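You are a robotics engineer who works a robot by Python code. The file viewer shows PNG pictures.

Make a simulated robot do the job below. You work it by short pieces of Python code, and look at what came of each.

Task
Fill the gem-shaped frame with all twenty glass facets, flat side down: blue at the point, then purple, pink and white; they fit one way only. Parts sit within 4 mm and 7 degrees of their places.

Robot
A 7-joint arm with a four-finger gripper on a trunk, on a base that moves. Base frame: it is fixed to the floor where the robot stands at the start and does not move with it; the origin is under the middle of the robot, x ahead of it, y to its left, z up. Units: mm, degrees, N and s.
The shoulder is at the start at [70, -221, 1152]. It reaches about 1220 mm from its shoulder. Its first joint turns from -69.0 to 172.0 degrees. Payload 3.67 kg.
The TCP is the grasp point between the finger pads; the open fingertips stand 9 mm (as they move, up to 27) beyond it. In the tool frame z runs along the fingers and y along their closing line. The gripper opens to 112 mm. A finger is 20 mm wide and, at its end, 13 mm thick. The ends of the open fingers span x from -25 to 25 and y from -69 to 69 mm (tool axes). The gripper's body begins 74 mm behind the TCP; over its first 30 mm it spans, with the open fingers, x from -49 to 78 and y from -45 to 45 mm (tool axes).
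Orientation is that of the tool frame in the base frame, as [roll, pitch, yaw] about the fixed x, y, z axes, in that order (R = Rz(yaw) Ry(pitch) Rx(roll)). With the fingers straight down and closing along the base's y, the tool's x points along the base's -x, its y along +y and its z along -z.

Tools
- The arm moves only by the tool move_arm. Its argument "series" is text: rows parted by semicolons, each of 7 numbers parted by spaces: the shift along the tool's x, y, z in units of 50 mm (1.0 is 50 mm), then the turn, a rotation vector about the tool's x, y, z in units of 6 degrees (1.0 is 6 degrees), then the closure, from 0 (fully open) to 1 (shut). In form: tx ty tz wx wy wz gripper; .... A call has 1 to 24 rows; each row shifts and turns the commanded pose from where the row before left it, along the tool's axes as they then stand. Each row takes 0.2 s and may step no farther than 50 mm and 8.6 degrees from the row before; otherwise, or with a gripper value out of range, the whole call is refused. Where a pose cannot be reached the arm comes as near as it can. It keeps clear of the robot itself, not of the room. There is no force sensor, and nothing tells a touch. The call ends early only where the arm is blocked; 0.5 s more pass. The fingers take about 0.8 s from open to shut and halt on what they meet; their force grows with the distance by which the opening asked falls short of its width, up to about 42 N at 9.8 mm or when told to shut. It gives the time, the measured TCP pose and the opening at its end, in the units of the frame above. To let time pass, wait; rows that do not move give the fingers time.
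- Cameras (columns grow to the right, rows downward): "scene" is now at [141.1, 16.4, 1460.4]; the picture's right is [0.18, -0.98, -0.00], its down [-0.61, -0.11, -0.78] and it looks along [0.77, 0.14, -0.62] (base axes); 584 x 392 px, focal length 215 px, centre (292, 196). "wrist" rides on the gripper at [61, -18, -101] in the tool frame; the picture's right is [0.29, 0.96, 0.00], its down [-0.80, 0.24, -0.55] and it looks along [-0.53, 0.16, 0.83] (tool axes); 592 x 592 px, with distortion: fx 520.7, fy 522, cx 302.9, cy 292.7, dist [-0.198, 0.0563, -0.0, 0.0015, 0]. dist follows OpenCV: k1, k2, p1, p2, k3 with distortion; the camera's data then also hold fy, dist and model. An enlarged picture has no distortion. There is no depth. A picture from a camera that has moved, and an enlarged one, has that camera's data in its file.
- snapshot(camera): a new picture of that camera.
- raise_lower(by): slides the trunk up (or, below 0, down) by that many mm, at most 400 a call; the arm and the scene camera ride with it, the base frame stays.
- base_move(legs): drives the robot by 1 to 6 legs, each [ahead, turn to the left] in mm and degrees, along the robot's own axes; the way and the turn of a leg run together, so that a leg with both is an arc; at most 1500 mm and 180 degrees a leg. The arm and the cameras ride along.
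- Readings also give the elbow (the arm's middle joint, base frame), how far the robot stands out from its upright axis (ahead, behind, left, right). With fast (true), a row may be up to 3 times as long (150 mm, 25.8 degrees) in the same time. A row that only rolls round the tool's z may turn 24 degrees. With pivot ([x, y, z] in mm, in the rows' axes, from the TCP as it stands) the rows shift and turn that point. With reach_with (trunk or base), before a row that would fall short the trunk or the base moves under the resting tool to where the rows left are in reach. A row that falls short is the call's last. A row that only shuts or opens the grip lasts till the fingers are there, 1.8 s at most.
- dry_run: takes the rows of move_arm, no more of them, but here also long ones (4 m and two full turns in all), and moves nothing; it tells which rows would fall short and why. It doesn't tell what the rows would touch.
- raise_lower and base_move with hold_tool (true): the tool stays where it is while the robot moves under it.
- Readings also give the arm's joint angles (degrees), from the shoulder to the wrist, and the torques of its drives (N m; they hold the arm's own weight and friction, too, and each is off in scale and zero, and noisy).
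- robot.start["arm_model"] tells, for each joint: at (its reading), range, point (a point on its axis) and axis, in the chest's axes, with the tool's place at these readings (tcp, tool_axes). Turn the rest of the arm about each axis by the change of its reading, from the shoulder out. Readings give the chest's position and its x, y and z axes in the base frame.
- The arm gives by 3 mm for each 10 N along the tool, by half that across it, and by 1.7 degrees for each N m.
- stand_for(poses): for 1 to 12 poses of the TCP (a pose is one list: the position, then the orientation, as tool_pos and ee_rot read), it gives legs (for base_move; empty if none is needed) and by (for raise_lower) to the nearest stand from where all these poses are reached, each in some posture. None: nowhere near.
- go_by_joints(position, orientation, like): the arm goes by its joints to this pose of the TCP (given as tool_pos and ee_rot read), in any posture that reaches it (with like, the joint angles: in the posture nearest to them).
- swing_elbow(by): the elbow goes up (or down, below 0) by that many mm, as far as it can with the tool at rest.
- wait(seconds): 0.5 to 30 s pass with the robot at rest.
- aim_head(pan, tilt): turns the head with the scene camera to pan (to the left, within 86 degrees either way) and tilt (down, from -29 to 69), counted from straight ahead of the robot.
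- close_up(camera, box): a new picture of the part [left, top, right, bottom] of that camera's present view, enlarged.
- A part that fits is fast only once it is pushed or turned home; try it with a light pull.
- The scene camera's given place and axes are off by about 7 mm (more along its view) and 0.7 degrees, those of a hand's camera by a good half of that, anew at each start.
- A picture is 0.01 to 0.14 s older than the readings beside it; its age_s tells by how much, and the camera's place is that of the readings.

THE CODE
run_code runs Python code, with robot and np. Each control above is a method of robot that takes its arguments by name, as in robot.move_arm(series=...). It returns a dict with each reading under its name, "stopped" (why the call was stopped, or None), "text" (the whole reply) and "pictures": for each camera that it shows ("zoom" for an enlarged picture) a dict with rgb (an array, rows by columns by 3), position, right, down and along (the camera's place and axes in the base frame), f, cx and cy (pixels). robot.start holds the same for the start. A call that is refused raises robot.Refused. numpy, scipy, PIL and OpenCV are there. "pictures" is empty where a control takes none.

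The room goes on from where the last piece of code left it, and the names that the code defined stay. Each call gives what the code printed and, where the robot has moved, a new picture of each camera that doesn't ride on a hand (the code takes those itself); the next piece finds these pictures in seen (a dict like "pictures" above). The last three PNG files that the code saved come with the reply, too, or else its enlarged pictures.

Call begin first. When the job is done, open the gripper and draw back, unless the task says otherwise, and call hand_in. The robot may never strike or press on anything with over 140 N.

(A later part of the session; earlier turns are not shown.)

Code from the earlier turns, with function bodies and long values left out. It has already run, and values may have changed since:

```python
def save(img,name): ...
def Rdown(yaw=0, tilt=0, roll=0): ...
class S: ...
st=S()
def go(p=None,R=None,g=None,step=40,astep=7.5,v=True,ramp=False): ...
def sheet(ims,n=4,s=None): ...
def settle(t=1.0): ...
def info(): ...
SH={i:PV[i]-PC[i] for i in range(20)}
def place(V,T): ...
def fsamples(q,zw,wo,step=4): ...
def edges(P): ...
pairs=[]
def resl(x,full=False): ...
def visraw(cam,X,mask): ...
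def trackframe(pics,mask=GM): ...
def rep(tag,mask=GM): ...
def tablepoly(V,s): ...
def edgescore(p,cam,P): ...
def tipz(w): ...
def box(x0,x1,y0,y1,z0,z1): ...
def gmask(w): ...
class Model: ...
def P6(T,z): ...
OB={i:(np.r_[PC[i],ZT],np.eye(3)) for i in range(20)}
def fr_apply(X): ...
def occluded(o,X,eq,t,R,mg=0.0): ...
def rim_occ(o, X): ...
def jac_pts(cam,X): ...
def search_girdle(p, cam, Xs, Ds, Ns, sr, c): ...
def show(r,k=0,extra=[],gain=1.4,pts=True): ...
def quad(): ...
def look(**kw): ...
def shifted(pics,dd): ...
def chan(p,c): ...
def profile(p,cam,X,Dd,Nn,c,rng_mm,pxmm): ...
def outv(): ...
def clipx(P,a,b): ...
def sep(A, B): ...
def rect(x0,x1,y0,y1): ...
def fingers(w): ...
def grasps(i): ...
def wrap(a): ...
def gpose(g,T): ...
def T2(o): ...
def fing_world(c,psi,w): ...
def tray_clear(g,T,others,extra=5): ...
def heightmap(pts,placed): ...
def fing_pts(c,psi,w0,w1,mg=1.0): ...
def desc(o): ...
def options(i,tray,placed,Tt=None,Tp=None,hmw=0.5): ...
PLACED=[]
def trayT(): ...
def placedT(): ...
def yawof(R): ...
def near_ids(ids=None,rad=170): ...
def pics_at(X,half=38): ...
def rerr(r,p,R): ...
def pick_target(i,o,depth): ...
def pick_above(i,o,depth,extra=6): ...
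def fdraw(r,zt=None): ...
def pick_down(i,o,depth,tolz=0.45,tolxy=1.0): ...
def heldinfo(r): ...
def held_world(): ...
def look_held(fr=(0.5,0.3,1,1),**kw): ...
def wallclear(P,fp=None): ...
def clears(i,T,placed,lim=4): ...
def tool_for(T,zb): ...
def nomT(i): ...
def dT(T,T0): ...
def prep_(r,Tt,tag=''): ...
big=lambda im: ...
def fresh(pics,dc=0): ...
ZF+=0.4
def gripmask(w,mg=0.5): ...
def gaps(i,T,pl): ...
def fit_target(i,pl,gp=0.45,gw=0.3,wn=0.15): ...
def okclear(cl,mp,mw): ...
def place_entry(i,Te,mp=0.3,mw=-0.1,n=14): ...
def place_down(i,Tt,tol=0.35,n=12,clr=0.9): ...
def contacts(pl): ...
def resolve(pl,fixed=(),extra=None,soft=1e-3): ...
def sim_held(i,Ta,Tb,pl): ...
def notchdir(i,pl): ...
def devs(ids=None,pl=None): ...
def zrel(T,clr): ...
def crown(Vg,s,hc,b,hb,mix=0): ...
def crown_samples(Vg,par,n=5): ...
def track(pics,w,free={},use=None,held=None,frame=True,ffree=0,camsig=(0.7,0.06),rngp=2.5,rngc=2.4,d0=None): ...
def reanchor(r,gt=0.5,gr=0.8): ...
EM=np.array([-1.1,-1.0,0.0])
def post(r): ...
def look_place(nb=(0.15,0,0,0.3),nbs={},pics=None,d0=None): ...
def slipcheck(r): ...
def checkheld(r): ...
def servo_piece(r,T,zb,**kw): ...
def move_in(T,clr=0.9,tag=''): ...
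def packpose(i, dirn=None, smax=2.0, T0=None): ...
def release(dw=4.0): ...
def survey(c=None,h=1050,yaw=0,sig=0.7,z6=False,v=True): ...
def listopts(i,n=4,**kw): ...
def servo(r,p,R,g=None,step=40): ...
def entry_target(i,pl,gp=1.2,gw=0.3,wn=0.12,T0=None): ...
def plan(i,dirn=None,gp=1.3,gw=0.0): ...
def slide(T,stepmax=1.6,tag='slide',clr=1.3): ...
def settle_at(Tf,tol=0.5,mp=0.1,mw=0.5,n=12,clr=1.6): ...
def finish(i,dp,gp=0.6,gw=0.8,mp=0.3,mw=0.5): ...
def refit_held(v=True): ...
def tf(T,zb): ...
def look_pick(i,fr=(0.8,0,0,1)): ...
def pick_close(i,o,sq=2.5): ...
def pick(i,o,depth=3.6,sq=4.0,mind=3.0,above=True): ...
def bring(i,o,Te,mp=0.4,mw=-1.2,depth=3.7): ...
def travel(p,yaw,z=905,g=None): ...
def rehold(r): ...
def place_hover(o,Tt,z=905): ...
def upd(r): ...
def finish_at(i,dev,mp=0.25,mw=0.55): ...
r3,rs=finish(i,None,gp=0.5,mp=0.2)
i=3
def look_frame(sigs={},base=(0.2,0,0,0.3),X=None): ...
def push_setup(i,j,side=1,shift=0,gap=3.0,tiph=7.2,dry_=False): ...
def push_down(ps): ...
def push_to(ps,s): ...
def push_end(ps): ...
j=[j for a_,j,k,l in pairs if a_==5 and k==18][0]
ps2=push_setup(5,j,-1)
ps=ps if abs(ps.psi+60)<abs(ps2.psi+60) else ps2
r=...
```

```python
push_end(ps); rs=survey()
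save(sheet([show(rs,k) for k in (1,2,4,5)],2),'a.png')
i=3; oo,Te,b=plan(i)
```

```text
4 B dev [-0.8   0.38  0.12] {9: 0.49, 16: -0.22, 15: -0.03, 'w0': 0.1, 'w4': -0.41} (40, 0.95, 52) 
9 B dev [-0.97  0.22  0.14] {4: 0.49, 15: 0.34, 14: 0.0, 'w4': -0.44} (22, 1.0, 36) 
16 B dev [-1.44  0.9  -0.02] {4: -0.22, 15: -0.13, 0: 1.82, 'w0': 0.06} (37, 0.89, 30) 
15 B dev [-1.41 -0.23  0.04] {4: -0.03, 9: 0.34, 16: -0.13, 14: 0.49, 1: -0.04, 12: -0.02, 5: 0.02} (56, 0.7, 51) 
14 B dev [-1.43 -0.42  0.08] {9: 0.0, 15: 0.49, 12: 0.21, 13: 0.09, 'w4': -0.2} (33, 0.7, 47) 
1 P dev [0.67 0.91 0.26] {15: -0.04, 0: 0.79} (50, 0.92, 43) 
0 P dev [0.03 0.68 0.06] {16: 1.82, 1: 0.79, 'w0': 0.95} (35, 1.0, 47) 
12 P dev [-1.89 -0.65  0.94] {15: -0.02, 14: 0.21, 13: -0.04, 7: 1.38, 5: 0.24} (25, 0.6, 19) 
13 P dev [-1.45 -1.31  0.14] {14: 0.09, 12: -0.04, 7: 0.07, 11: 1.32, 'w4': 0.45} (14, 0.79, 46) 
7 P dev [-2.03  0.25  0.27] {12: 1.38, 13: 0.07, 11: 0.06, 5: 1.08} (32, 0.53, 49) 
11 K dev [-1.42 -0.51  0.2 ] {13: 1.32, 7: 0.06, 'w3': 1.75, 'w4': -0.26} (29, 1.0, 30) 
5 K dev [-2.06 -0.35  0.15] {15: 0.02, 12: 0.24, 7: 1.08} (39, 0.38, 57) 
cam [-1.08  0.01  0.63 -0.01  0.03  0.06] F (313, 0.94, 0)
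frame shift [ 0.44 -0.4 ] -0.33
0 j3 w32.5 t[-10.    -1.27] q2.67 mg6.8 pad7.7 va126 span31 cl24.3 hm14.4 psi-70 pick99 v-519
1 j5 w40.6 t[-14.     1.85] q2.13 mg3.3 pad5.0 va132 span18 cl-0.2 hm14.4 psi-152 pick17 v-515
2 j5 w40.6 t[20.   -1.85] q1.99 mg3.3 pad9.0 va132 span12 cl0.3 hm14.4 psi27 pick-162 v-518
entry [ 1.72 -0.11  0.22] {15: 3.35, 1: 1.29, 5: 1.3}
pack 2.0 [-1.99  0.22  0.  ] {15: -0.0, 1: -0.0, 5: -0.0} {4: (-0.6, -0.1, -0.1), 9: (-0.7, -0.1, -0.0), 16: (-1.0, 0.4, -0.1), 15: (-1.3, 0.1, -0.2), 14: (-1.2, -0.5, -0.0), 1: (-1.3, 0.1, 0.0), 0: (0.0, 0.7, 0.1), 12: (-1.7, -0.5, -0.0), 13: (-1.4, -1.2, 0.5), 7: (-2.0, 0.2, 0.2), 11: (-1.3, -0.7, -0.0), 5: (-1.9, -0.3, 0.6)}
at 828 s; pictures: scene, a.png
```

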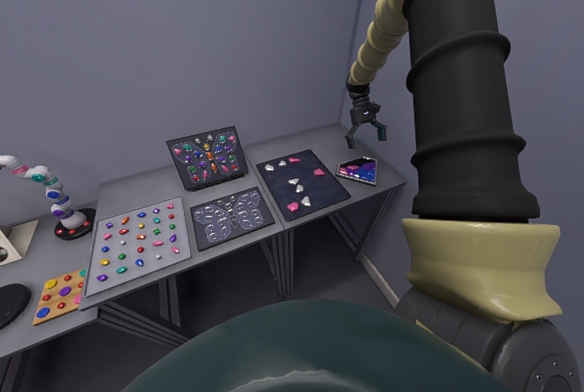

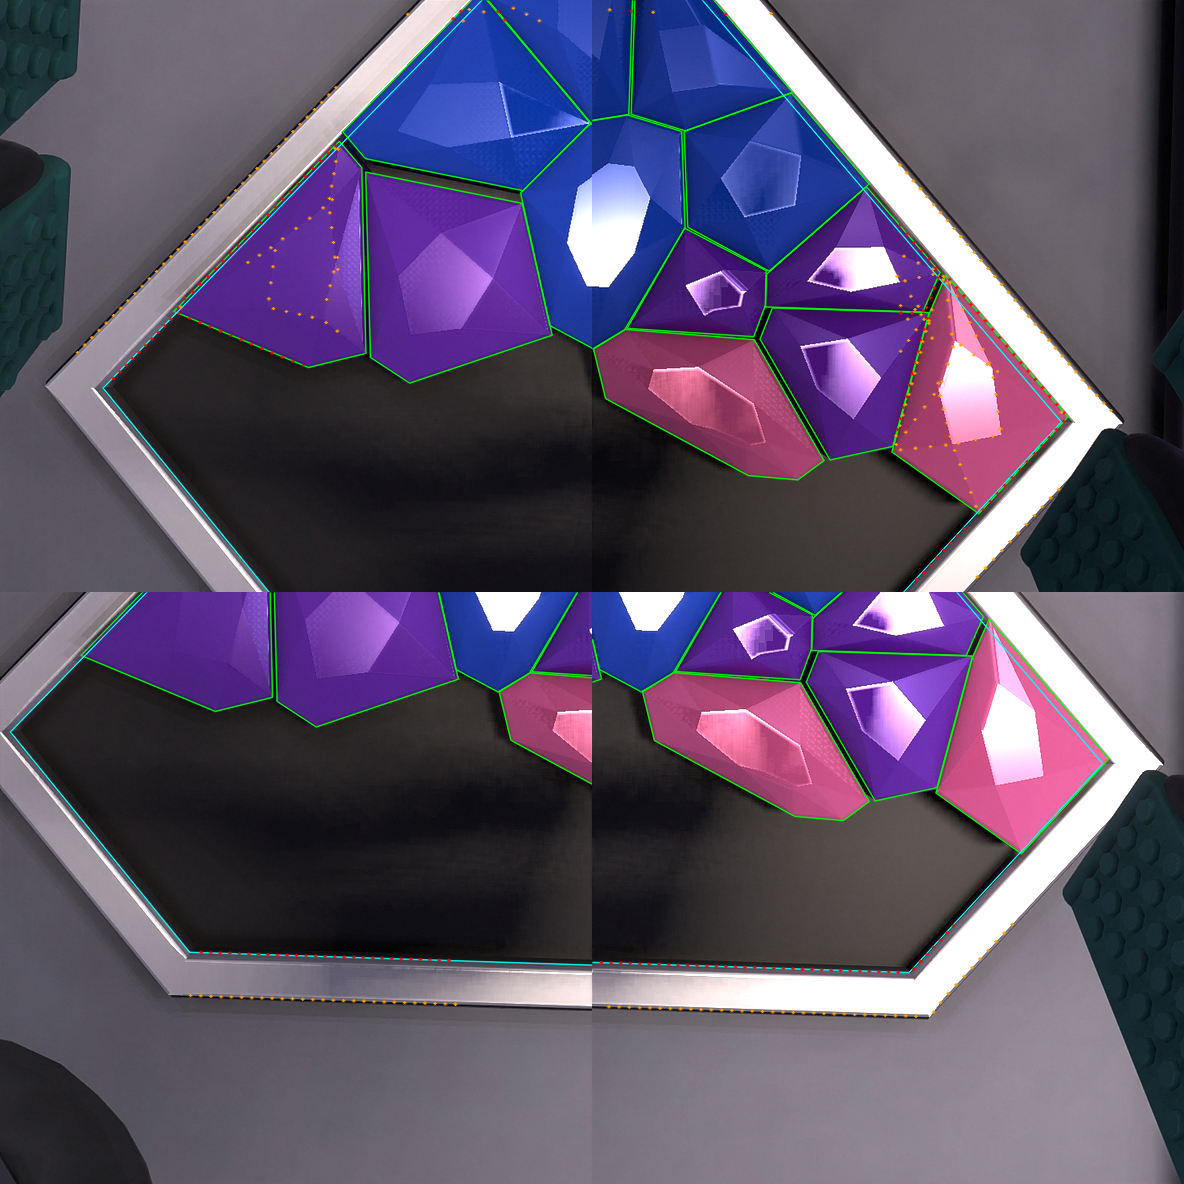

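```python
o=oo[0]; rr_=bring(i,o,Te)
r=slide(nomT(i)+[-1.6,0,0],clr=1.5); 
if dT(r.T,nomT(i))[0]>-1.3: r=move_in(nomT(i)+[-1.7,0,0],clr=1.6,tag='press')
r3,rs=finish(i,None,gp=0.9,mp=0.6)
save(sheet([show(rr_,0),show(r3,0),rs.full['rgb']],3),'a.png')
i=8; oo,Te,b=plan(i,(-1,0.5))
```

```text
above [-0.46 -0.37 11.46] [-0.03  0.5   0.36] (23, 1.0, 55) 38.7
down 4 [0.1  0.37 0.31] [0.02 0.38 0.29]
closed w 32.1 of 32.5 held t[10.   -1.02 33.03] depth 3.67 tilt [-0.07  0.33] q(17, 1.0, 55) moved [-0.21  0.02  0.  ]
lifted held t[10.05 -1.09 33.03] depth 3.66 tilt [-0.14  0.39] q(17, 1.0, 52) 32.1
slip [ 0.07 -0.01 -0.2 ] (17, 0.82, 53)
low dT [-0.31 -0.31 -0.02] zb 18.75 tip-hm 11.55 {15: 3.19, 1: 0.94, 5: 1.52} q (17, 1.0, 54) (123, 0.8, 0) slip [0. 0. 0.] w 32.1 tq 42.1
entry1 dT [-0.39  0.28 -0.01] zb 12.24 tip-hm 5.02 {15: 2.87, 1: 1.07, 5: 0.95} q (17, 1.0, 53) (119, 0.88, 0) slip [ 0. -0.  0.] w 32.1 tq 42.5
down dev [1.05 0.27 0.21] err [-0.28  0.1 ] zb 9.5 clr 2.3 {15: 2.53, 1: 0.88, 5: 0.83} e [ 1.88 -1.98  0.52] yaw -0.01 {4: (-0.5, 0.1, 0.3), 9: (-0.7, -0.1, -0.0), 16: (-1.1, 0.5, 0.2), 15: (-1.3, -0.1, -0.3), 14: (-1.3, -0.5, 0.0), 1: (0.6, 0.9, 0.3), 11: (-1.3, -0.7, -0.0), 5: (-1.9, -0.3, 0.2)}
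slide dev [-0.36  0.34  0.27] err [0.18 0.24] zb 8.5 clr 1.4 {15: 1.16, 1: 0.12, 5: 0.4} e [ 2.25 -1.47  0.22] yaw 0.11 {15: (-1.2, -0.1, -0.3), 1: (0.0, 0.6, 0.6), 5: (-1.9, -0.3, 0.2)}
slide dev [-1.28  0.44  0.26] err [0.32 0.44] zb 8.8 clr 1.6 {15: 0.31, 1: 0.04, 5: 0.06} e [ 2.49 -1.21  0.26] yaw 0.13 {15: (-1.2, -0.2, -0.3), 1: (-0.7, 0.3, 0.6), 5: (-1.9, -0.3, 0.2)}
press dev [-2.07  0.15  0.27] err [-0.37  0.15] zb 8.8 clr 1.7 {15: -0.17, 1: 0.14, 5: 0.12} e [ 2.17 -1.04  0.26] yaw -0.03 {4: (-0.6, -0.1, -0.1), 15: (-1.3, -0.0, -0.1), 1: (-1.6, -0.0, 0.7), 12: (-1.6, -0.7, 0.3), 5: (-1.8, -0.3, 0.2)}
aim0 dev [-0.84 -0.25  0.26] err [0.3  0.16] zb 9.2 clr 2.0 {15: 1.05, 1: 1.2, 5: 0.8} e [ 2.38 -1.14  0.63] yaw 0.01 {15: (-1.2, -0.1, -0.1), 1: (-1.6, -0.1, 0.6), 5: (-1.9, -0.3, 0.2)}
at release [-0.84 -0.25  0.26] {15: 1.05, 1: 1.2, 5: 0.8} zb 9.2
released: moved [2.59 1.54 3.89] z 0.25 tilt [-0.85  0.07] (23, 1.0, 54) tool moved [-0.02  0.06 -0.52]
frame shift [ 0.11 -0.33] -0.38
{4: (-0.9, 0.3, 0.3), 9: (-1.0, 0.2, 0.1), 16: (-1.5, 0.9, 0.0), 15: (-1.6, -0.1, 0.3), 14: (-1.5, -0.4, 0.1), 1: (-1.6, -0.1, 0.4), 0: (-0.0, 0.5, 0.4), 12: (-1.7, -0.7, 0.3), 13: (-1.4, -1.3, 0.1), 7: (-2.0, 0.3, 0.2), 11: (-1.5, -0.5, 0.2), 5: (-2.1, -0.2, 0.0), 3: (1.3, 1.4, 4.3)} {11: (29, 1.0, 48), 5: (39, 0.33, 59), 3: (45, 0.4, 49)}
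3 {15: 2.11, 5: 0.1}
0 j1 w36.9 t[20.    3.94] q2.38 mg7.8 pad7.8 va86 span20 cl50.0 hm14.4 psi-139 pick70 v-559
entry [ 0.52 -0.04  0.26] {0: 1.29, 'w0': 0.64, 'w1': -0.01}
pack 0.4 [-0.36  0.18  0.  ] {0: 0.34, 'w0': 0.24, 'w1': 0.77} {4: (-0.6, 0.0, 0.1), 9: (-0.7, -0.1, -0.0), 16: (-1.1, 0.4, 0.1), 15: (-1.2, -0.1, -0.0), 14: (-1.3, -0.5, 0.0), 1: (-1.6, -0.1, 0.4), 0: (-0.0, 0.5, 0.4), 12: (-1.7, -0.7, 0.2), 13: (-1.4, -1.3, 0.1), 7: (-2.0, 0.2, 0.2), 11: (-1.3, -0.7, -0.0), 5: (-2.0, -0.1, 0.3), 3: (1.3, 1.4, 4.3)}
at 880 s; pictures: scene, a.png
```

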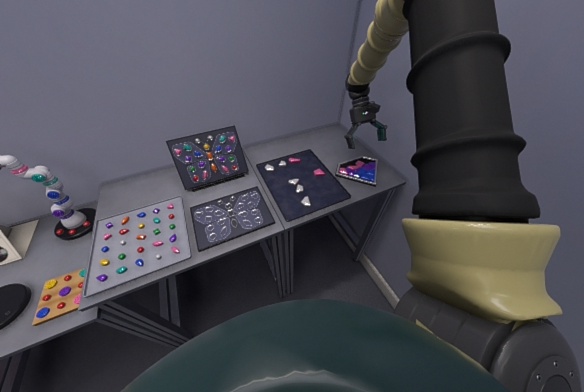

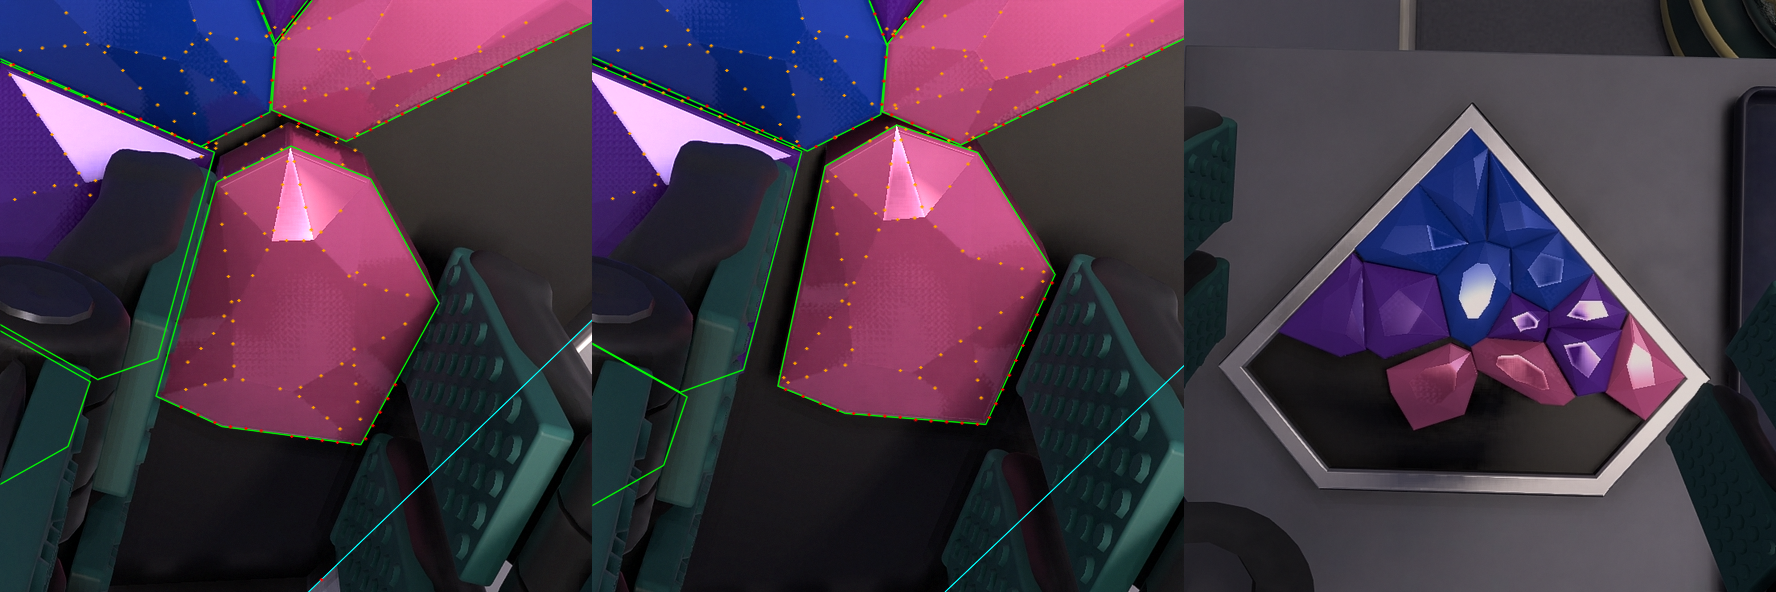

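```python
o=oo[0]; Te=nomT(i)+[0.9,0.3,0]; print(clears(i,Te,placedT()))
rr_=bring(i,o,Te); info(); print(outv())
r=slide(nomT(i)+[-1.5,1.3,0],clr=1.5)
if dT(r.T,nomT(i))[0]>-1.1: r=move_in(nomT(i)+[-1.6,1.3,0],clr=1.6,tag='press')
save(sheet([show(r,k) for k in range(4)],2),'a.png')
```

```text
{0: 1.46, 'w0': 1.19, 'w1': 0.06}
above [ 0.65  0.35 10.01] [-0.03  0.02  0.13] (41, 1.0, 51) 43.2
down 2 [ 0.3  -0.41 -0.37] [-0.06  0.09 -0.16]
closed w 36.7 of 36.9 held t[-19.6    3.91  32.79] depth 3.66 tilt [0.09 0.28] q(28, 1.0, 57) moved [-0.53  0.35 -0.  ]
lifted held t[-19.59   3.91  32.8 ] depth 3.65 tilt [0.18 0.19] q(28, 1.0, 57) 36.7
slip [ 0.13 -0.09  0.1 ] (28, 0.89, 42)
low dT [ 1.31 -0.43  0.27] zb 19.93 tip-hm 12.75 {0: 2.95, 'w0': 1.73, 'w1': -1.18} q (28, 0.71, 34) (86, 0.69, 0) slip [ 0.01 -0.01  0.  ] w 36.7 tq 45.7
entry0 dT [-0.    0.26 -0.2 ] zb 11.16 tip-hm 4.01 {0: 1.36, 'w0': 1.37, 'w1': 0.18} q (28, 0.89, 34) (83, 0.7, 0) slip [ 0.01 -0.01  0.  ] w 36.7 tq 45.4
down dev [ 1.17 -0.1  -0.2 ] err [ 0.27 -0.66] zb 9.4 clr 2.2 {0: 2.06, 'w0': 1.09, 'w1': -0.5} e [ 3.84 -1.68 -0.51] yaw -0.18 {4: (-0.6, 0.0, 0.1), 9: (-0.7, -0.1, -0.0), 16: (-1.1, 0.4, 0.1), 15: (-1.2, -0.1, -0.0), 14: (-1.3, -0.5, 0.0), 0: (-0.0, 0.5, 0.4), 11: (-1.3, -0.7, -0.0)}
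elbow [ 594.98 -272.46 1407.8 ] out [758.0, 280.0, 300.0, 751.0] q [124.7, 17.0, -36.0, 87.1, 31.2, -42.5, 81.7] chest [ 107.92  127.38 1151.9 ]
-627.2409328090756
slide dev [-0.73  1.63  0.42] err [-0.48  0.98] zb 8.0 clr 0.8 {0: 0.14, 'w0': 0.96, 'w1': 2.01} e [ 3.19 -0.52 -1.27] yaw -0.02 {0: (-0.5, 0.6, 0.5)}
slide dev [-1.18  0.72  0.11] err [ 0.32 -0.58] zb 8.9 clr 1.8 {0: -0.11, 'w0': 0.04, 'w1': 1.7} e [ 3.49 -1.33 -0.84] yaw -0.06 {0: (-0.5, 0.6, 0.5)}
at 920 s; pictures: scene, a.png
```

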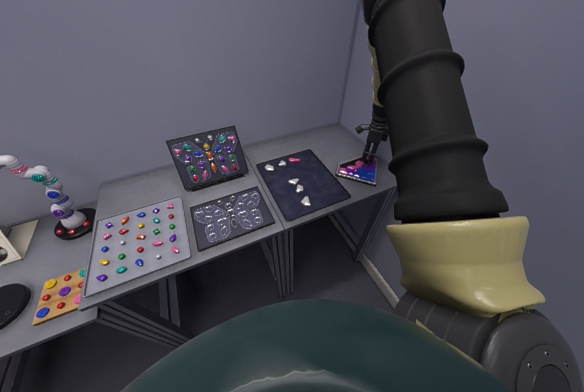

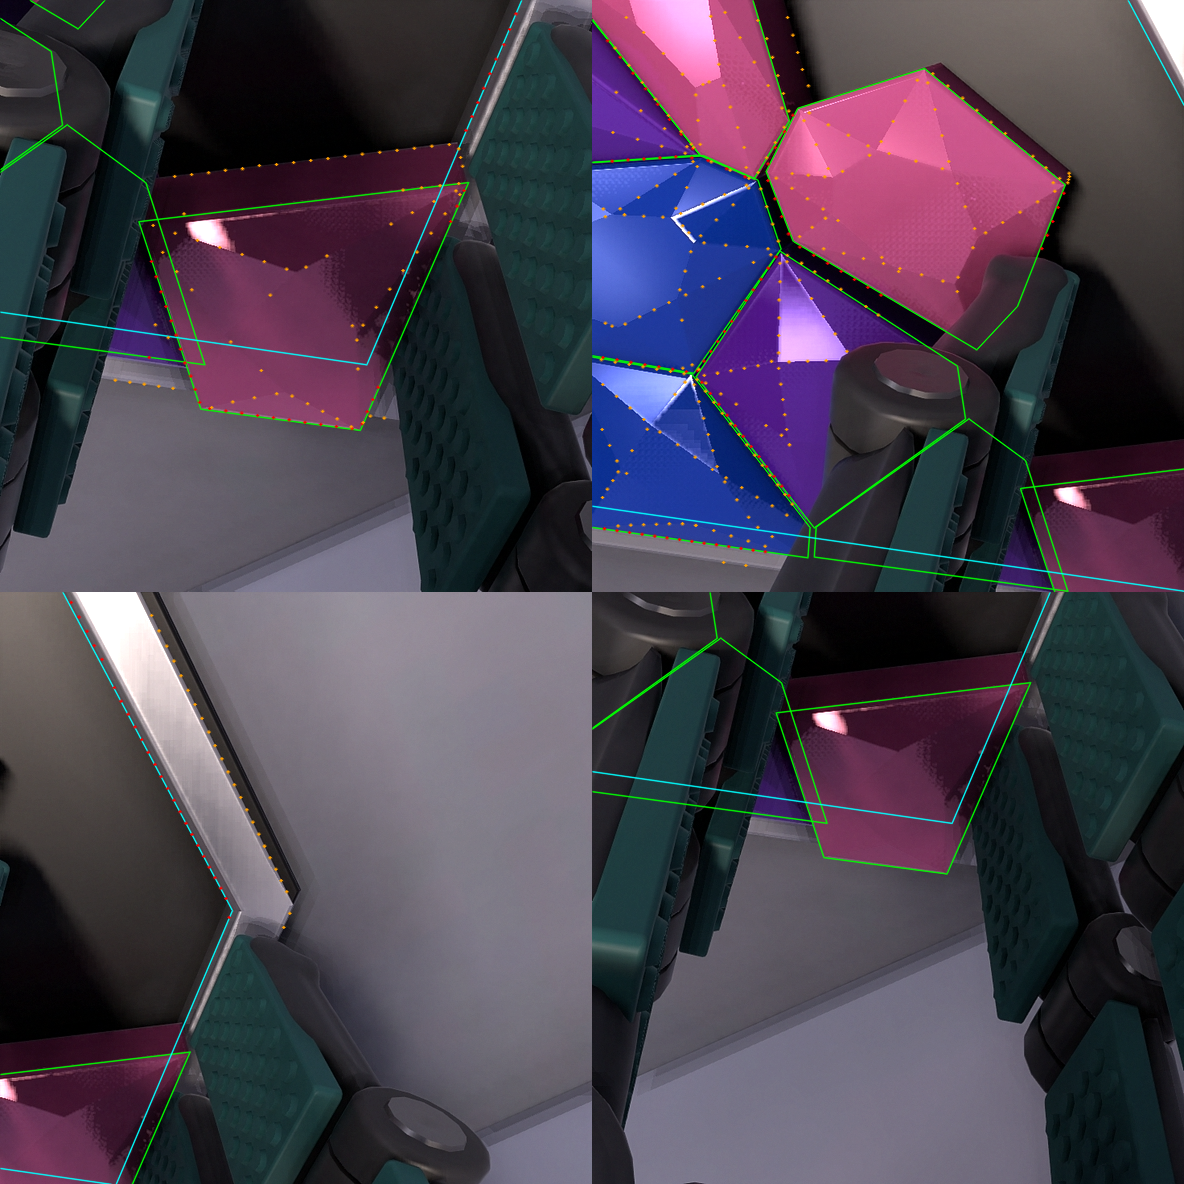

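```python
r3,rs=finish_at(i,(0.0,0.55),mp=0.4,mw=0.5)
save(sheet([show(r3,0),rs.full['rgb']],2),'a.png')
i=17; oo,Te,b=plan(i,(-1,0.2))
```

```text
aim0 dev [-0.52  1.05  0.11] err [-0.52  0.5 ] zb 9.1 clr 1.9 {0: 0.34, 'w0': 0.74, 'w1': 1.53} e [ 2.92 -0.85 -0.47] yaw -0.07 {0: (-0.5, 0.6, 0.5)}
aim1 dev [-0.24  0.46  0.13] err [-0.24 -0.09] zb 8.2 clr 1.1 {0: 0.87, 'w0': 0.5, 'w1': 0.89} e [ 2.68 -1.03 -1.1 ] yaw -0.06 {0: (-0.5, 0.6, 0.5)}
at release [-0.24  0.46  0.13] {0: 0.87, 'w0': 0.5, 'w1': 0.89} zb 8.2
released: moved [0.18 0.16 1.55] z -0.03 tilt [-0.35 -0.05] (41, 0.95, 31) tool moved [0.29 0.3  0.55]
frame shift [ 0.16 -0.39] -0.34
{4: (-0.9, 0.3, 0.3), 9: (-1.0, 0.2, 0.2), 16: (-1.4, 0.9, 0.1), 15: (-1.5, -0.2, 0.3), 14: (-1.5, -0.4, 0.1), 1: (-1.7, 0.1, 0.0), 0: (-1.4, 0.7, -0.0), 12: (-1.7, -0.7, 0.5), 13: (-1.5, -1.3, 0.1), 7: (-2.1, 0.3, 0.3), 11: (-1.4, -0.5, 0.2), 5: (-2.1, -0.2, 0.1), 3: (1.4, 1.4, 4.4), 8: (0.1, 0.8, 1.4)} {5: (39, 0.28, 61), 3: (31, 0.42, 38), 8: (9, 1.0, 30)}
8 {0: 1.56, 'w0': 0.72, 'w1': 0.56}
0 j0 w23.7 t[-1.    2.71] q2.64 mg8.4 pad5.4 va130 span43 cl5.4 hm14.4 psi-48 pick-130 v-553
entry [2.25 0.79 3.24] {1: 3.3, 0: 3.45, 3: 1.13, 8: 1.15, 'w1': -0.34}
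pack 2.0 [-1.96  0.39  0.  ] {1: 0.25, 0: 0.05, 3: 0.35, 8: -0.0, 'w1': 1.87} {4: (-0.6, 0.1, 0.2), 9: (-0.7, -0.1, -0.0), 16: (-1.1, 0.5, 0.2), 15: (-1.2, -0.2, -0.0), 14: (-1.3, -0.5, 0.0), 1: (-1.7, 0.1, 0.0), 0: (-1.4, 0.7, -0.0), 12: (-1.7, -0.7, 0.5), 13: (-1.5, -1.3, 0.1), 7: (-2.1, 0.3, 0.2), 11: (-1.3, -0.6, -0.0), 5: (-2.0, -0.1, 0.3), 3: (1.4, 1.4, 4.4), 8: (-0.2, 0.2, 0.1)}
at 935 s; pictures: scene, a.png
```

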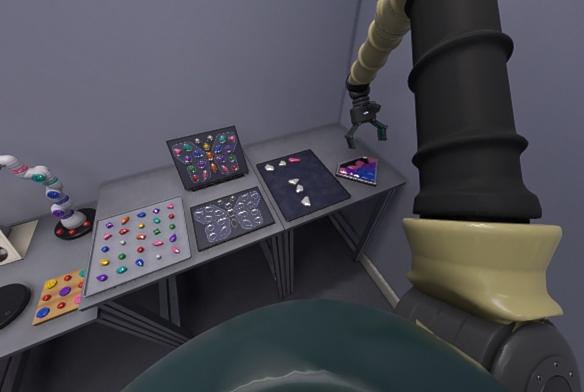

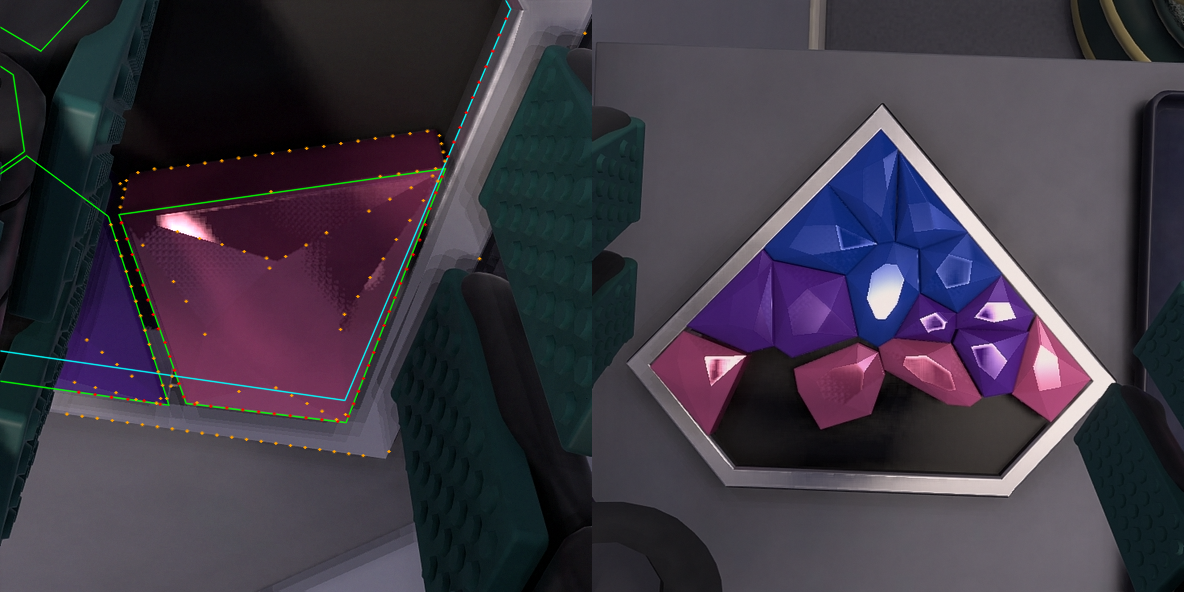

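```python
def entry_search(i,wallw=0.25,wallmin=-2.0,cap=1.4,rng=3.0,rots=(0,-1,1,-2,2)):
    pl=placedT(); best=None
    for a in rots:
        for x in np.arange(-rng,rng+.01,0.3):
            for y in np.arange(-rng,rng+.01,0.3):
                T=nomT(i)+[x,y,np.radians(a)]; G=gaps(i,T,pl); gp=min([g for k,g in G if k!='w']); gw=min([g for k,g in G if k=='w']+[9])
                if gw<wallmin: continue
                sc=min(gp,cap)+wallw*min(gw,0.5)-0.08*np.hypot(x,y)-0.06*abs(a)
                if best is None or sc>best[0]: best=(sc,T)
    print('entry',dT(best[1],nomT(i)),clears(i,best[1],pl)); return best[1]
Te=entry_search(i)
o=oo[0]; rr_=bring(i,o,Te,mw=-3); info(); print(outv())
r=slide(nomT(i)+[-1.5,0.2,0],clr=1.5)
if dT(r.T,nomT(i))[0]>-1.1: r=move_in(nomT(i)+[-1.6,0.2,0],clr=1.6,tag='press')
save(sheet([show(r,k) for k in range(4)],2),'a.png')
```

```text
entry [3.  0.3 1. ] {3: 1.31, 8: 1.31, 'w1': -1.33}
above [-0.07  0.56 10.46] [0.1  0.19 0.15] (41, 0.61, 54) 30.0
down 2 [-0.16  0.2   0.11] [0.06 0.21 0.16]
closed w 23.4 of 23.7 held t[ 1.12  2.68 33.4 ] depth 3.52 tilt [-0.14 -0.15] q(21, 0.9, 53) moved [-0.84  0.55  0.  ]
lifted held t[ 1.12  2.7  33.4 ] depth 3.52 tilt [-0.16 -0.12] q(20, 0.8, 55) 23.4
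slip [ 0.07  0.02 -0.04] (20, 0.85, 58)
low dT [-1.3   0.44  0.32] zb 18.53 tip-hm 11.47 {1: 2.91, 0: 3.37, 3: 0.81, 8: 1.29, 'w1': -0.14} q (20, 0.7, 54) (80, 0.86, 0) slip [0.01 0.01 0.  ] w 23.4 tq 41.5
entry1 dT [-0.11  0.61  0.32] zb 11.53 tip-hm 4.47 {1: 3.84, 3: 0.85, 8: 1.98, 'w1': -0.77} q (20, 1.0, 53) (77, 1.0, 0) slip [-0.  0. -0.] w 23.4 tq 41.3
down dev [2.91 0.92 1.31] err [0.01 0.01] zb 8.4 clr 1.4 {1: 3.8, 3: 0.86, 8: 1.93, 'w1': -0.77} e [1.94 0.65 0.04] yaw -0.07 {4: (-0.6, 0.1, 0.2), 9: (-0.7, -0.1, -0.0), 16: (-1.1, 0.5, 0.2), 15: (-1.2, -0.2, -0.0), 14: (-1.3, -0.5, 0.0), 1: (-1.5, 0.1, -0.0), 11: (-1.3, -0.6, -0.0), 3: (1.5, 1.5, 4.2), 8: (0.1, 0.8, 1.4)}
elbow [ 525.79 -362.47 1429.9 ] out [761.0, 280.0, 300.0, 740.0] q [132.6, 29.1, -22.5, 88.1, -2.7, -38.2, 13.1] chest [ 108.47  127.7  1152.7 ]
-616.2249250020552
slide dev [1.51 1.05 0.85] err [0.19 0.39] zb 8.6 clr 1.5 {1: 2.48, 0: 3.31, 3: 0.38, 8: 1.43, 'w1': 0.19} e [2.18 0.98 0.08] yaw -0.06 {1: (-1.4, 0.1, -0.3), 0: (-1.3, 0.6, -0.1), 3: (1.6, 1.5, 4.3), 8: (0.1, 0.8, 1.4)}
slide dev [-0.33 -0.42  0.89] err [-0.3  -1.04] zb 7.7 clr 0.6 {1: 1.76, 0: 1.16, 3: 1.49, 8: -0.05, 'w1': 0.25} e [ 1.86 -0.27 -0.8 ] yaw -0.03 {1: (-1.4, 0.2, -0.2), 0: (-1.3, 0.5, -0.0), 3: (1.6, 1.4, 4.3), 8: (-0.2, 0.3, 0.9)}
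slide dev [-1.02  0.57  0.09] err [0.48 0.37] zb 8.3 clr 1.3 {1: 0.62, 0: 0.93, 3: 0.32, 8: 0.42, 'w1': 1.41} e [ 2.22  0.15 -0.77] yaw 0.00 {1: (-1.4, 0.1, -0.3), 0: (-1.3, 0.5, -0.0), 3: (1.6, 1.4, 4.4), 8: (-0.2, 0.3, 0.9)}
press dev [-0.78 -0.1   0.07] err [ 0.82 -0.3 ] zb 8.3 clr 1.3 {1: 1.18, 0: 1.0, 3: 1.01, 8: -0.14, 'w1': 0.73} e [ 2.84 -0.24 -0.95] yaw -0.01 {1: (-1.3, 0.1, -0.5), 0: (-1.3, 0.6, -0.0), 3: (1.6, 1.4, 4.3), 8: (-0.2, 0.3, 0.9)}
at 970 s; pictures: scene, a.png
```

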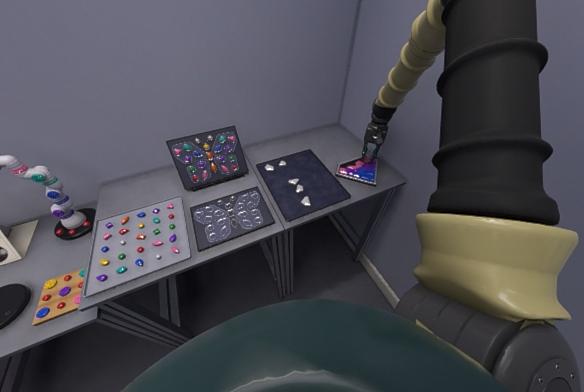

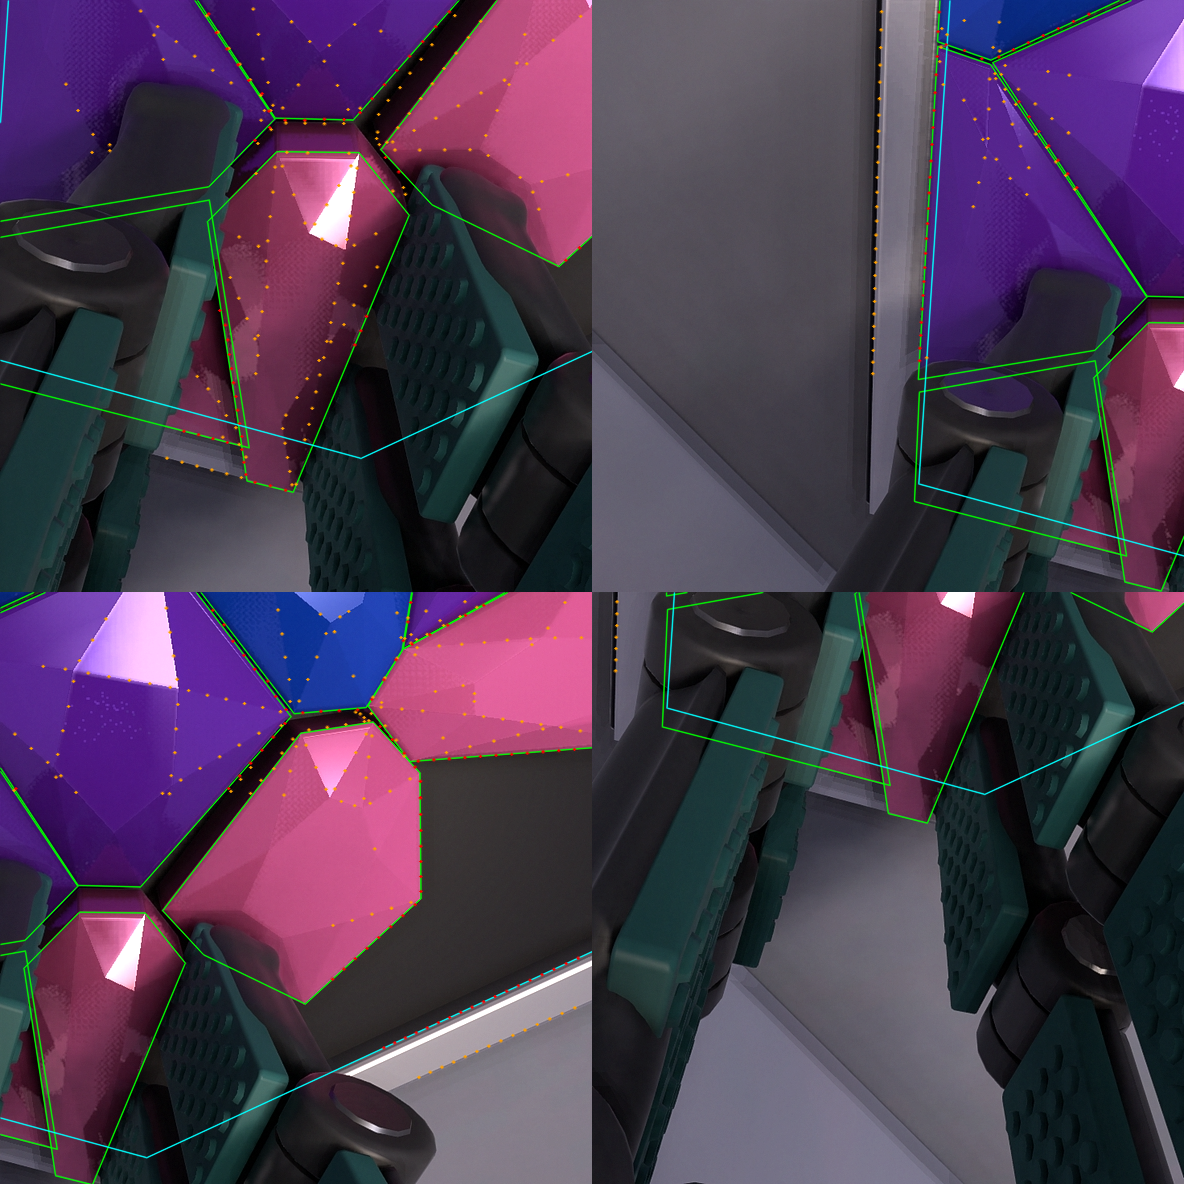

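```python
r3,rs=finish_at(i,(-0.55,0.35),mp=0.25,mw=0.5)
save(sheet([show(r3,0),rs.full['rgb']],2),'a.png')
```

```text
aim0 dev [-0.75 -0.38  0.05] err [-0.2  -0.73] zb 8.4 clr 1.4 {1: 1.43, 0: 0.98, 3: 1.3, 8: -0.11, 'w1': 0.5} e [ 2.4  -0.78 -1.  ] yaw 0.04 {1: (-1.4, 0.2, -0.5), 0: (-1.3, 0.6, -0.1), 3: (1.6, 1.4, 4.3), 8: (-0.3, 0.1, 0.1)}
aim1 dev [ 0.03 -0.14  0.03] err [ 0.58 -0.49] zb 8.5 clr 1.5 {1: 1.94, 0: 1.78, 3: 1.13, 8: 0.5, 'w1': 0.19} e [ 2.93 -0.95 -0.99] yaw -0.02 {1: (-1.4, 0.2, -0.5), 0: (-1.3, 0.6, -0.1), 3: (1.6, 1.4, 4.3), 8: (-0.3, 0.1, 0.1)}
aim2 dev [-0.93  0.58  0.04] err [-0.38  0.23] zb 9.0 clr 1.9 {1: 0.62, 0: 0.99, 3: 0.81, 8: 0.79, 'w1': 1.36} e [ 2.49 -0.83 -0.6 ] yaw -0.08 {1: (-1.3, -0.1, -0.1), 0: (-1.2, 0.5, -0.1), 3: (1.4, 1.7, 3.5), 8: (-0.3, 0.1, 0.1)}
at release [-0.93  0.58  0.04] {1: 0.62, 0: 0.99, 3: 0.81, 8: 0.79, 'w1': 1.36} zb 9.0
released: moved [ 0.61 -0.85 -0.02] z 0.07 tilt [-0.55 -0.63] (39, 0.95, 46) tool moved [-0.29  0.26 -0.15]
frame shift [ 0.03 -0.67] -0.35
{4: (-0.9, 0.3, 0.3), 9: (-0.9, 0.2, 0.1), 16: (-1.4, 0.8, 0.1), 15: (-1.4, -0.2, 0.3), 14: (-1.4, -0.4, 0.1), 1: (-1.7, 0.2, 0.0), 0: (-1.3, 0.7, -0.2), 12: (-1.7, -0.7, 0.1), 13: (-1.5, -1.3, 0.1), 7: (-2.1, 0.3, 0.3), 11: (-1.5, -0.5, 0.3), 5: (-2.2, 0.4, -0.1), 3: (1.2, 2.0, 3.4), 8: (-0.5, -0.0, 0.2), 17: (-0.8, -0.4, -0.5)} {3: (31, 0.42, 41), 8: (8, 1.0, 28), 17: (20, 0.2, 45)}
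17 {1: 1.76, 0: 0.94, 3: 2.04, 8: -0.16, 'w1': 0.46}
at 983 s; pictures: scene, a.png
```

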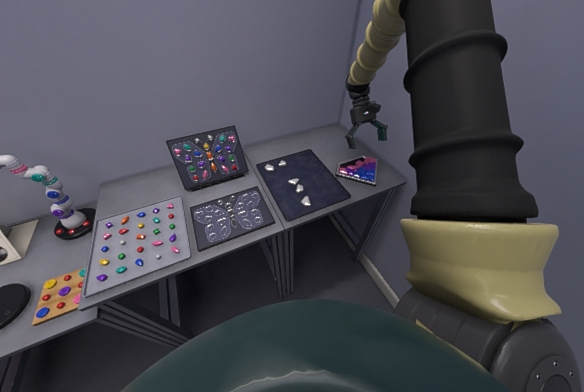

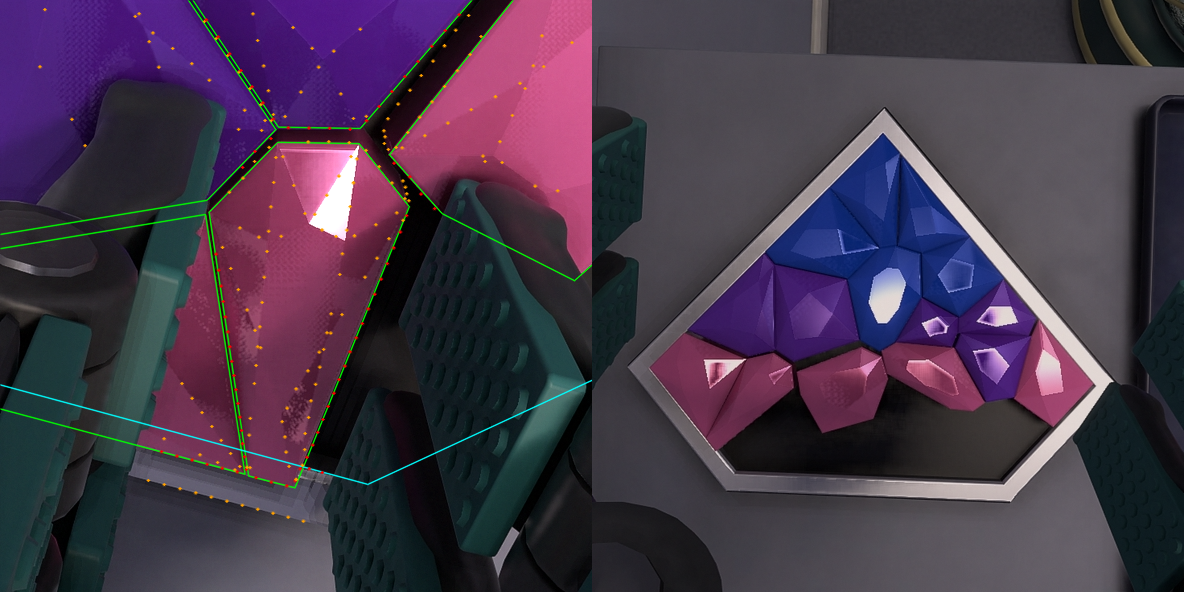

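```python
FB=11.1
def push_setup(i,j,side=1,shift=0,gap=2.5,tiph=7.2):
    a,b=edges(place(SH[i],T2(OB[i])))[j]; an,bn=edges(place(SH[i],nomT(i)))[j]; e=(bn-an)/np.linalg.norm(bn-an); n=np.array([e[1],-e[0]])
    m=(a+b)/2; m=m+n*(max(a@n,b@n)-m@n)+e*shift
    y=-n*side; psi=wrap(np.degrees(np.arctan2(-y[0],y[1]))+60)-60; c=m+n*(FB+gap+0.7)
    F=fing_world(c,psi,0); cl={k:round(float(min(sep(f,place(SH[k],T)) for f in F)),1) for k,T in placedT().items()}
    print('psi',round(psi),'c',c,'n',n,{k:v for k,v in cl.items() if v<8})
    ps=S(); ps.i=i; ps.j=j; ps.n=n; ps.c=c; ps.psi=psi; ps.R=Rdown(psi); ps.z=ZF+tiph+tipz(0); return ps
def push_to(ps,s):
    r=st.r; i=ps.i; servo(r,np.r_[ps.c-ps.n*s,ps.z],ps.R); r=look_frame(); 
    P=place(SH[i],T2(OB[i])); pen=(P@ps.n).max()-(r.tp[:2]@ps.n-FB); pl0=placedT(); sig={i:(0.6,0,0,1.5)}
    if pen>0:
        T=pl0[i]; T2_=T-np.r_[ps.n*min(pen,2.0)*0.8,0]; pl,_=sim_held(i,T,T2_,{k:v for k,v in pl0.items() if k!=i}); OB[i]=P6(T2_,ZF)
        for k in pl:
            if np.linalg.norm(pl[k][:2]-pl0[k][:2])>0.3 and np.linalg.norm(pl[k][:2]-T[:2])<45: sig[k]=(0.4,0,0,0.7)
    ids=r.ids; fr={k:(0.2,0,0,0.3) for k in ids}; fr.update({k:v for k,v in sig.items() if k in ids})
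    r=track(r.pics,r.w,free=fr,use=ids,d0=r.d,rngc=0); upd(r); st.r=r; r.tip=r.tp[2]-tipz(r.w)-ZF
    P=place(SH[i],T2(OB[i])); r.s=(ps.c-r.tp[:2])@ps.n
    print('s %.1f'%r.s,'tip %.1f'%r.tip,'face gap %.2f'%((r.tp[:2]@ps.n-FB)-(P@ps.n).max()),devs(sig),clears(i,T2(OB[i]),placedT(),3),r.q.get(i),'e',r.tp-st.p-EM)
    return r
def edge_to(i,k): return [j for a_,j,kk,l in pairs if a_==i and kk==k][0]
def best_setup(i,j,**kw):
    a=push_setup(i,j,1,**kw); b=push_setup(i,j,-1,**kw); return a if abs(a.psi+70)<abs(b.psi+70) else b
ps=best_setup(3,edge_to(3,6)); r=push_down(ps)
for s_ in (2.6,4.0,5.3,6.4,7.3,8.0):
    r=push_to(ps,s_); c_=clears(3,T2(OB[3]),placedT(),5)
    if dT(T2(OB[3]),nomT(3))[0]<-1.3: break
save(sheet([show(r,k,fdraw(r)) for k in range(3)],3),'a.png')
```

```text
psi 104 c [ 816.15 -503.35] n [0.97 0.24] {3: 1.3}
psi -76 c [ 816.15 -503.35] n [0.97 0.24] {3: 1.3}
down [ 0.25  0.33 11.36] tip 18.6
down [-0.31  0.04  8.21] tip 15.4
down [0.4  0.36 2.05] tip 9.2
down [-0.1   0.39  0.1 ] tip 7.3
s 2.5 tip 8.0 face gap 1.06 {3: (1.1, 1.9, 2.7)} {15: 1.73, 5: -0.07, 17: 2.06} (18, 1.0, 20) e [ 1.24 -1.03 -0.03]
s 3.9 tip 6.3 face gap 0.47 {3: (0.3, 1.9, 2.3)} {15: 1.12, 1: 2.58, 5: -0.18, 17: 2.24} (17, 1.0, 12) e [ 1.1  -0.39 -1.05]
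s 5.3 tip 6.6 face gap 0.44 {3: (-0.7, 1.5, 0.9)} {15: 0.55, 1: 1.85, 5: -0.12, 17: 2.28} (17, 1.0, 10) e [ 1.06 -0.7  -1.59]
s 6.1 tip 7.6 face gap 0.08 {3: (-0.9, 1.5, 0.5)} {15: 0.33, 1: 1.67, 5: -0.13, 17: 2.35} (17, 1.0, 12) e [ 1.23 -0.04 -0.95]
s 7.4 tip 7.0 face gap -0.26 {3: (-1.7, 0.8, 0.5), 5: (-2.1, 0.4, -0.1)} {15: -0.06, 1: 0.77, 5: 0.35, 17: 1.77} (17, 1.0, 12) e [ 1.12 -0.32 -1.09]
at 998 s; pictures: scene, a.png
```

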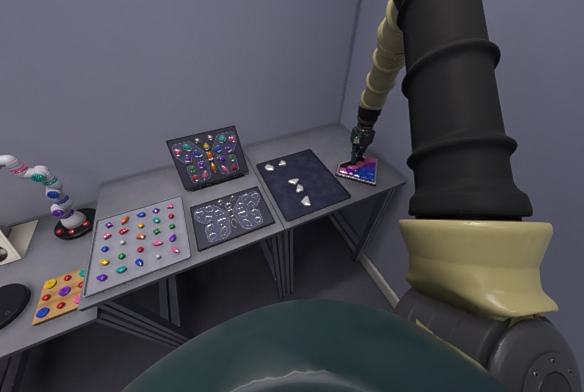

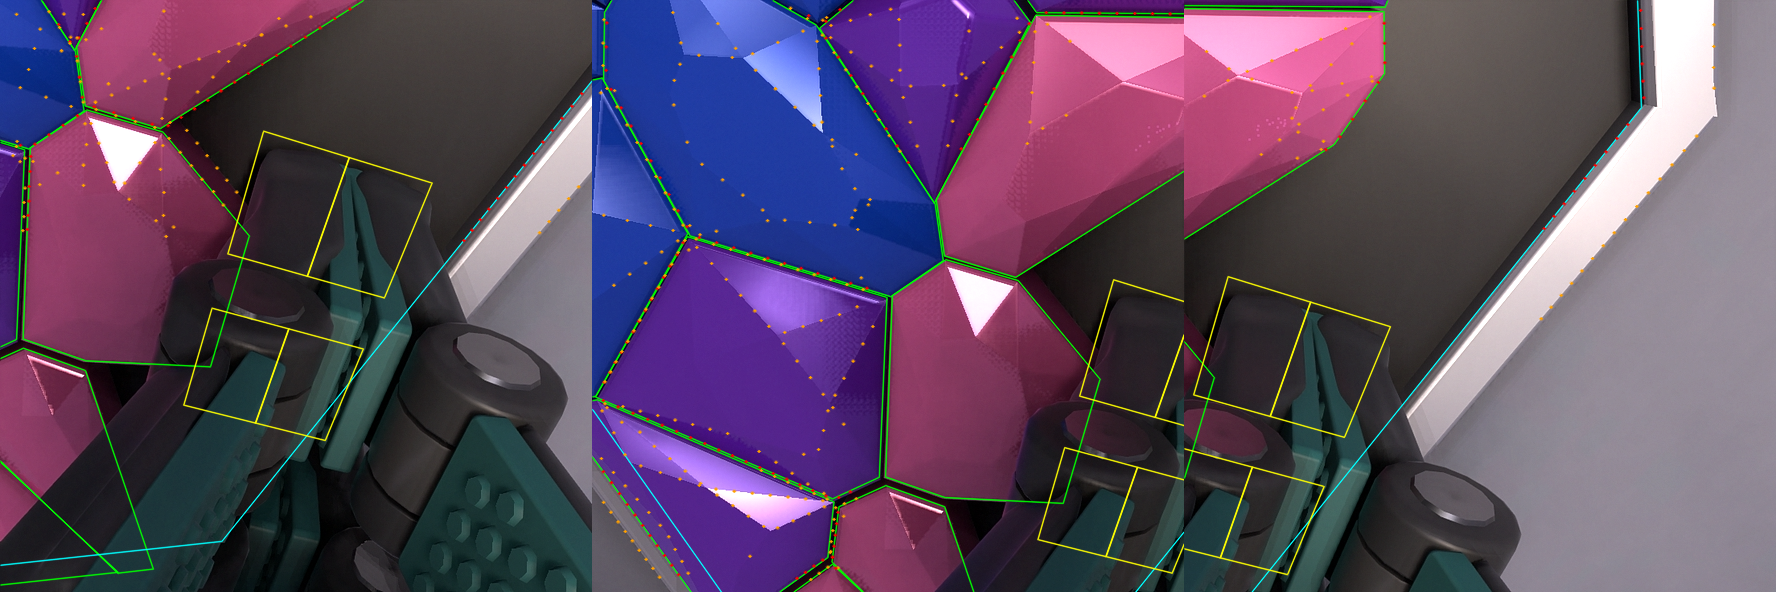

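```python
push_end(ps); rs=survey(v=False); print(devs())
save(sheet([rs.full['rgb'],show(rs,3,pts=False)],2),'a.png')
for i in (2,19,18,6,10):
    print('--',i); listopts(i); entry_search(i)
```

```text
frame shift [ 0.4  -0.52] -0.38
{4: (-0.9, 0.3, 0.3), 9: (-1.0, 0.2, 0.2), 16: (-1.5, 0.9, 0.1), 15: (-1.6, -0.0, 0.5), 14: (-1.5, -0.4, 0.1), 1: (-1.9, 0.3, -0.4), 0: (-1.4, 0.7, -0.1), 12: (-1.8, -0.6, -0.1), 13: (-1.5, -1.3, 0.1), 7: (-2.0, 0.3, 0.2), 11: (-1.5, -0.5, 0.3), 5: (-2.2, 0.5, -0.1), 3: (-1.9, 0.7, 0.6), 8: (-0.6, -0.0, 0.1), 17: (-0.9, -0.5, -0.7)}
-- 2
0 j3 w31.3 t[-15.    -3.77] q2.89 mg10.5 pad9.5 va105 span33 cl15.6 hm14.4 psi-48 pick-16 v-549
1 j2 w44.6 t[ 8.   -2.87] q2.43 mg9.6 pad9.6 va90 span20 cl8.8 hm14.4 psi-152 pick-119 v-539
2 j2 w44.6 t[-8.    2.87] q2.43 mg9.6 pad9.6 va90 span20 cl8.8 hm14.4 psi27 pick60 v-539
3 j0 w38.6 t[-1.   4.7] q1.89 mg3.8 pad5.3 va76 span30 cl18.1 hm14.4 psi-90 pick-58 v-541
entry [0.  0.3 0. ] {3: 1.78, 17: 1.63, 'w1': 0.59, 'w2': 0.49}
-- 19
0 j5 w31.1 t[13.    2.12] q3.00 mg12.3 pad7.7 va136 span32 cl17.4 hm14.4 psi-41 pick-147 v-429
entry [0. 0. 0.] {7: 2.49, 11: 1.55, 5: 2.08, 'w2': 0.47, 'w3': 0.38}
-- 18
0 j0 w29.4 t[-6.    3.39] q2.61 mg14.3 pad5.2 va84 span33 cl17.6 hm14.4 psi-53 pick-42 v-489
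1 j1 w29.8 t[-7.  -3.5] q2.60 mg14.4 pad5.4 va82 span32 cl26.1 hm14.4 psi-117 pick-106 v-490
2 j1 w29.8 t[7.  3.5] q2.60 mg14.4 pad5.4 va82 span32 cl26.7 hm14.4 psi62 pick73 v-490
3 j3 w32.8 t[10.   -3.04] q1.72 mg4.2 pad5.8 va64 span18 cl13.0 hm14.4 psi29 pick40 v-484
entry [0.6 0.6 0. ] {5: 3.04, 3: 1.45}
-- 6
0 j4 w37.9 t[ 9.   -2.25] q2.44 mg10.0 pad10.0 va88 span20 cl4.0 hm14.4 psi-16 pick38 v-502
entry [-0.3  0.   0. ] {3: 1.87, 'w2': 0.68}
-- 10
0 j1 w30.4 t[-7.    2.56] q2.55 mg5.7 pad8.7 va139 span32 cl3.7 hm14.4 psi-90 pick43 v-474
1 j3 w31.8 t[-9.    2.19] q0.10 mg3.7 pad5.6 va91 span9 cl6.9 hm14.4 psi-93 pick40 v-476
2 j4 w27.6 t[-20.    -3.63] q1.95 mg3.4 pad3.4 va98 span20 cl-0.9 hm6.0 psi-53 pick81 v-481
entry [-0.3  0.   0. ] {5: 2.54, 'w2': 0.68}
at 1007 s; pictures: scene, a.png
```

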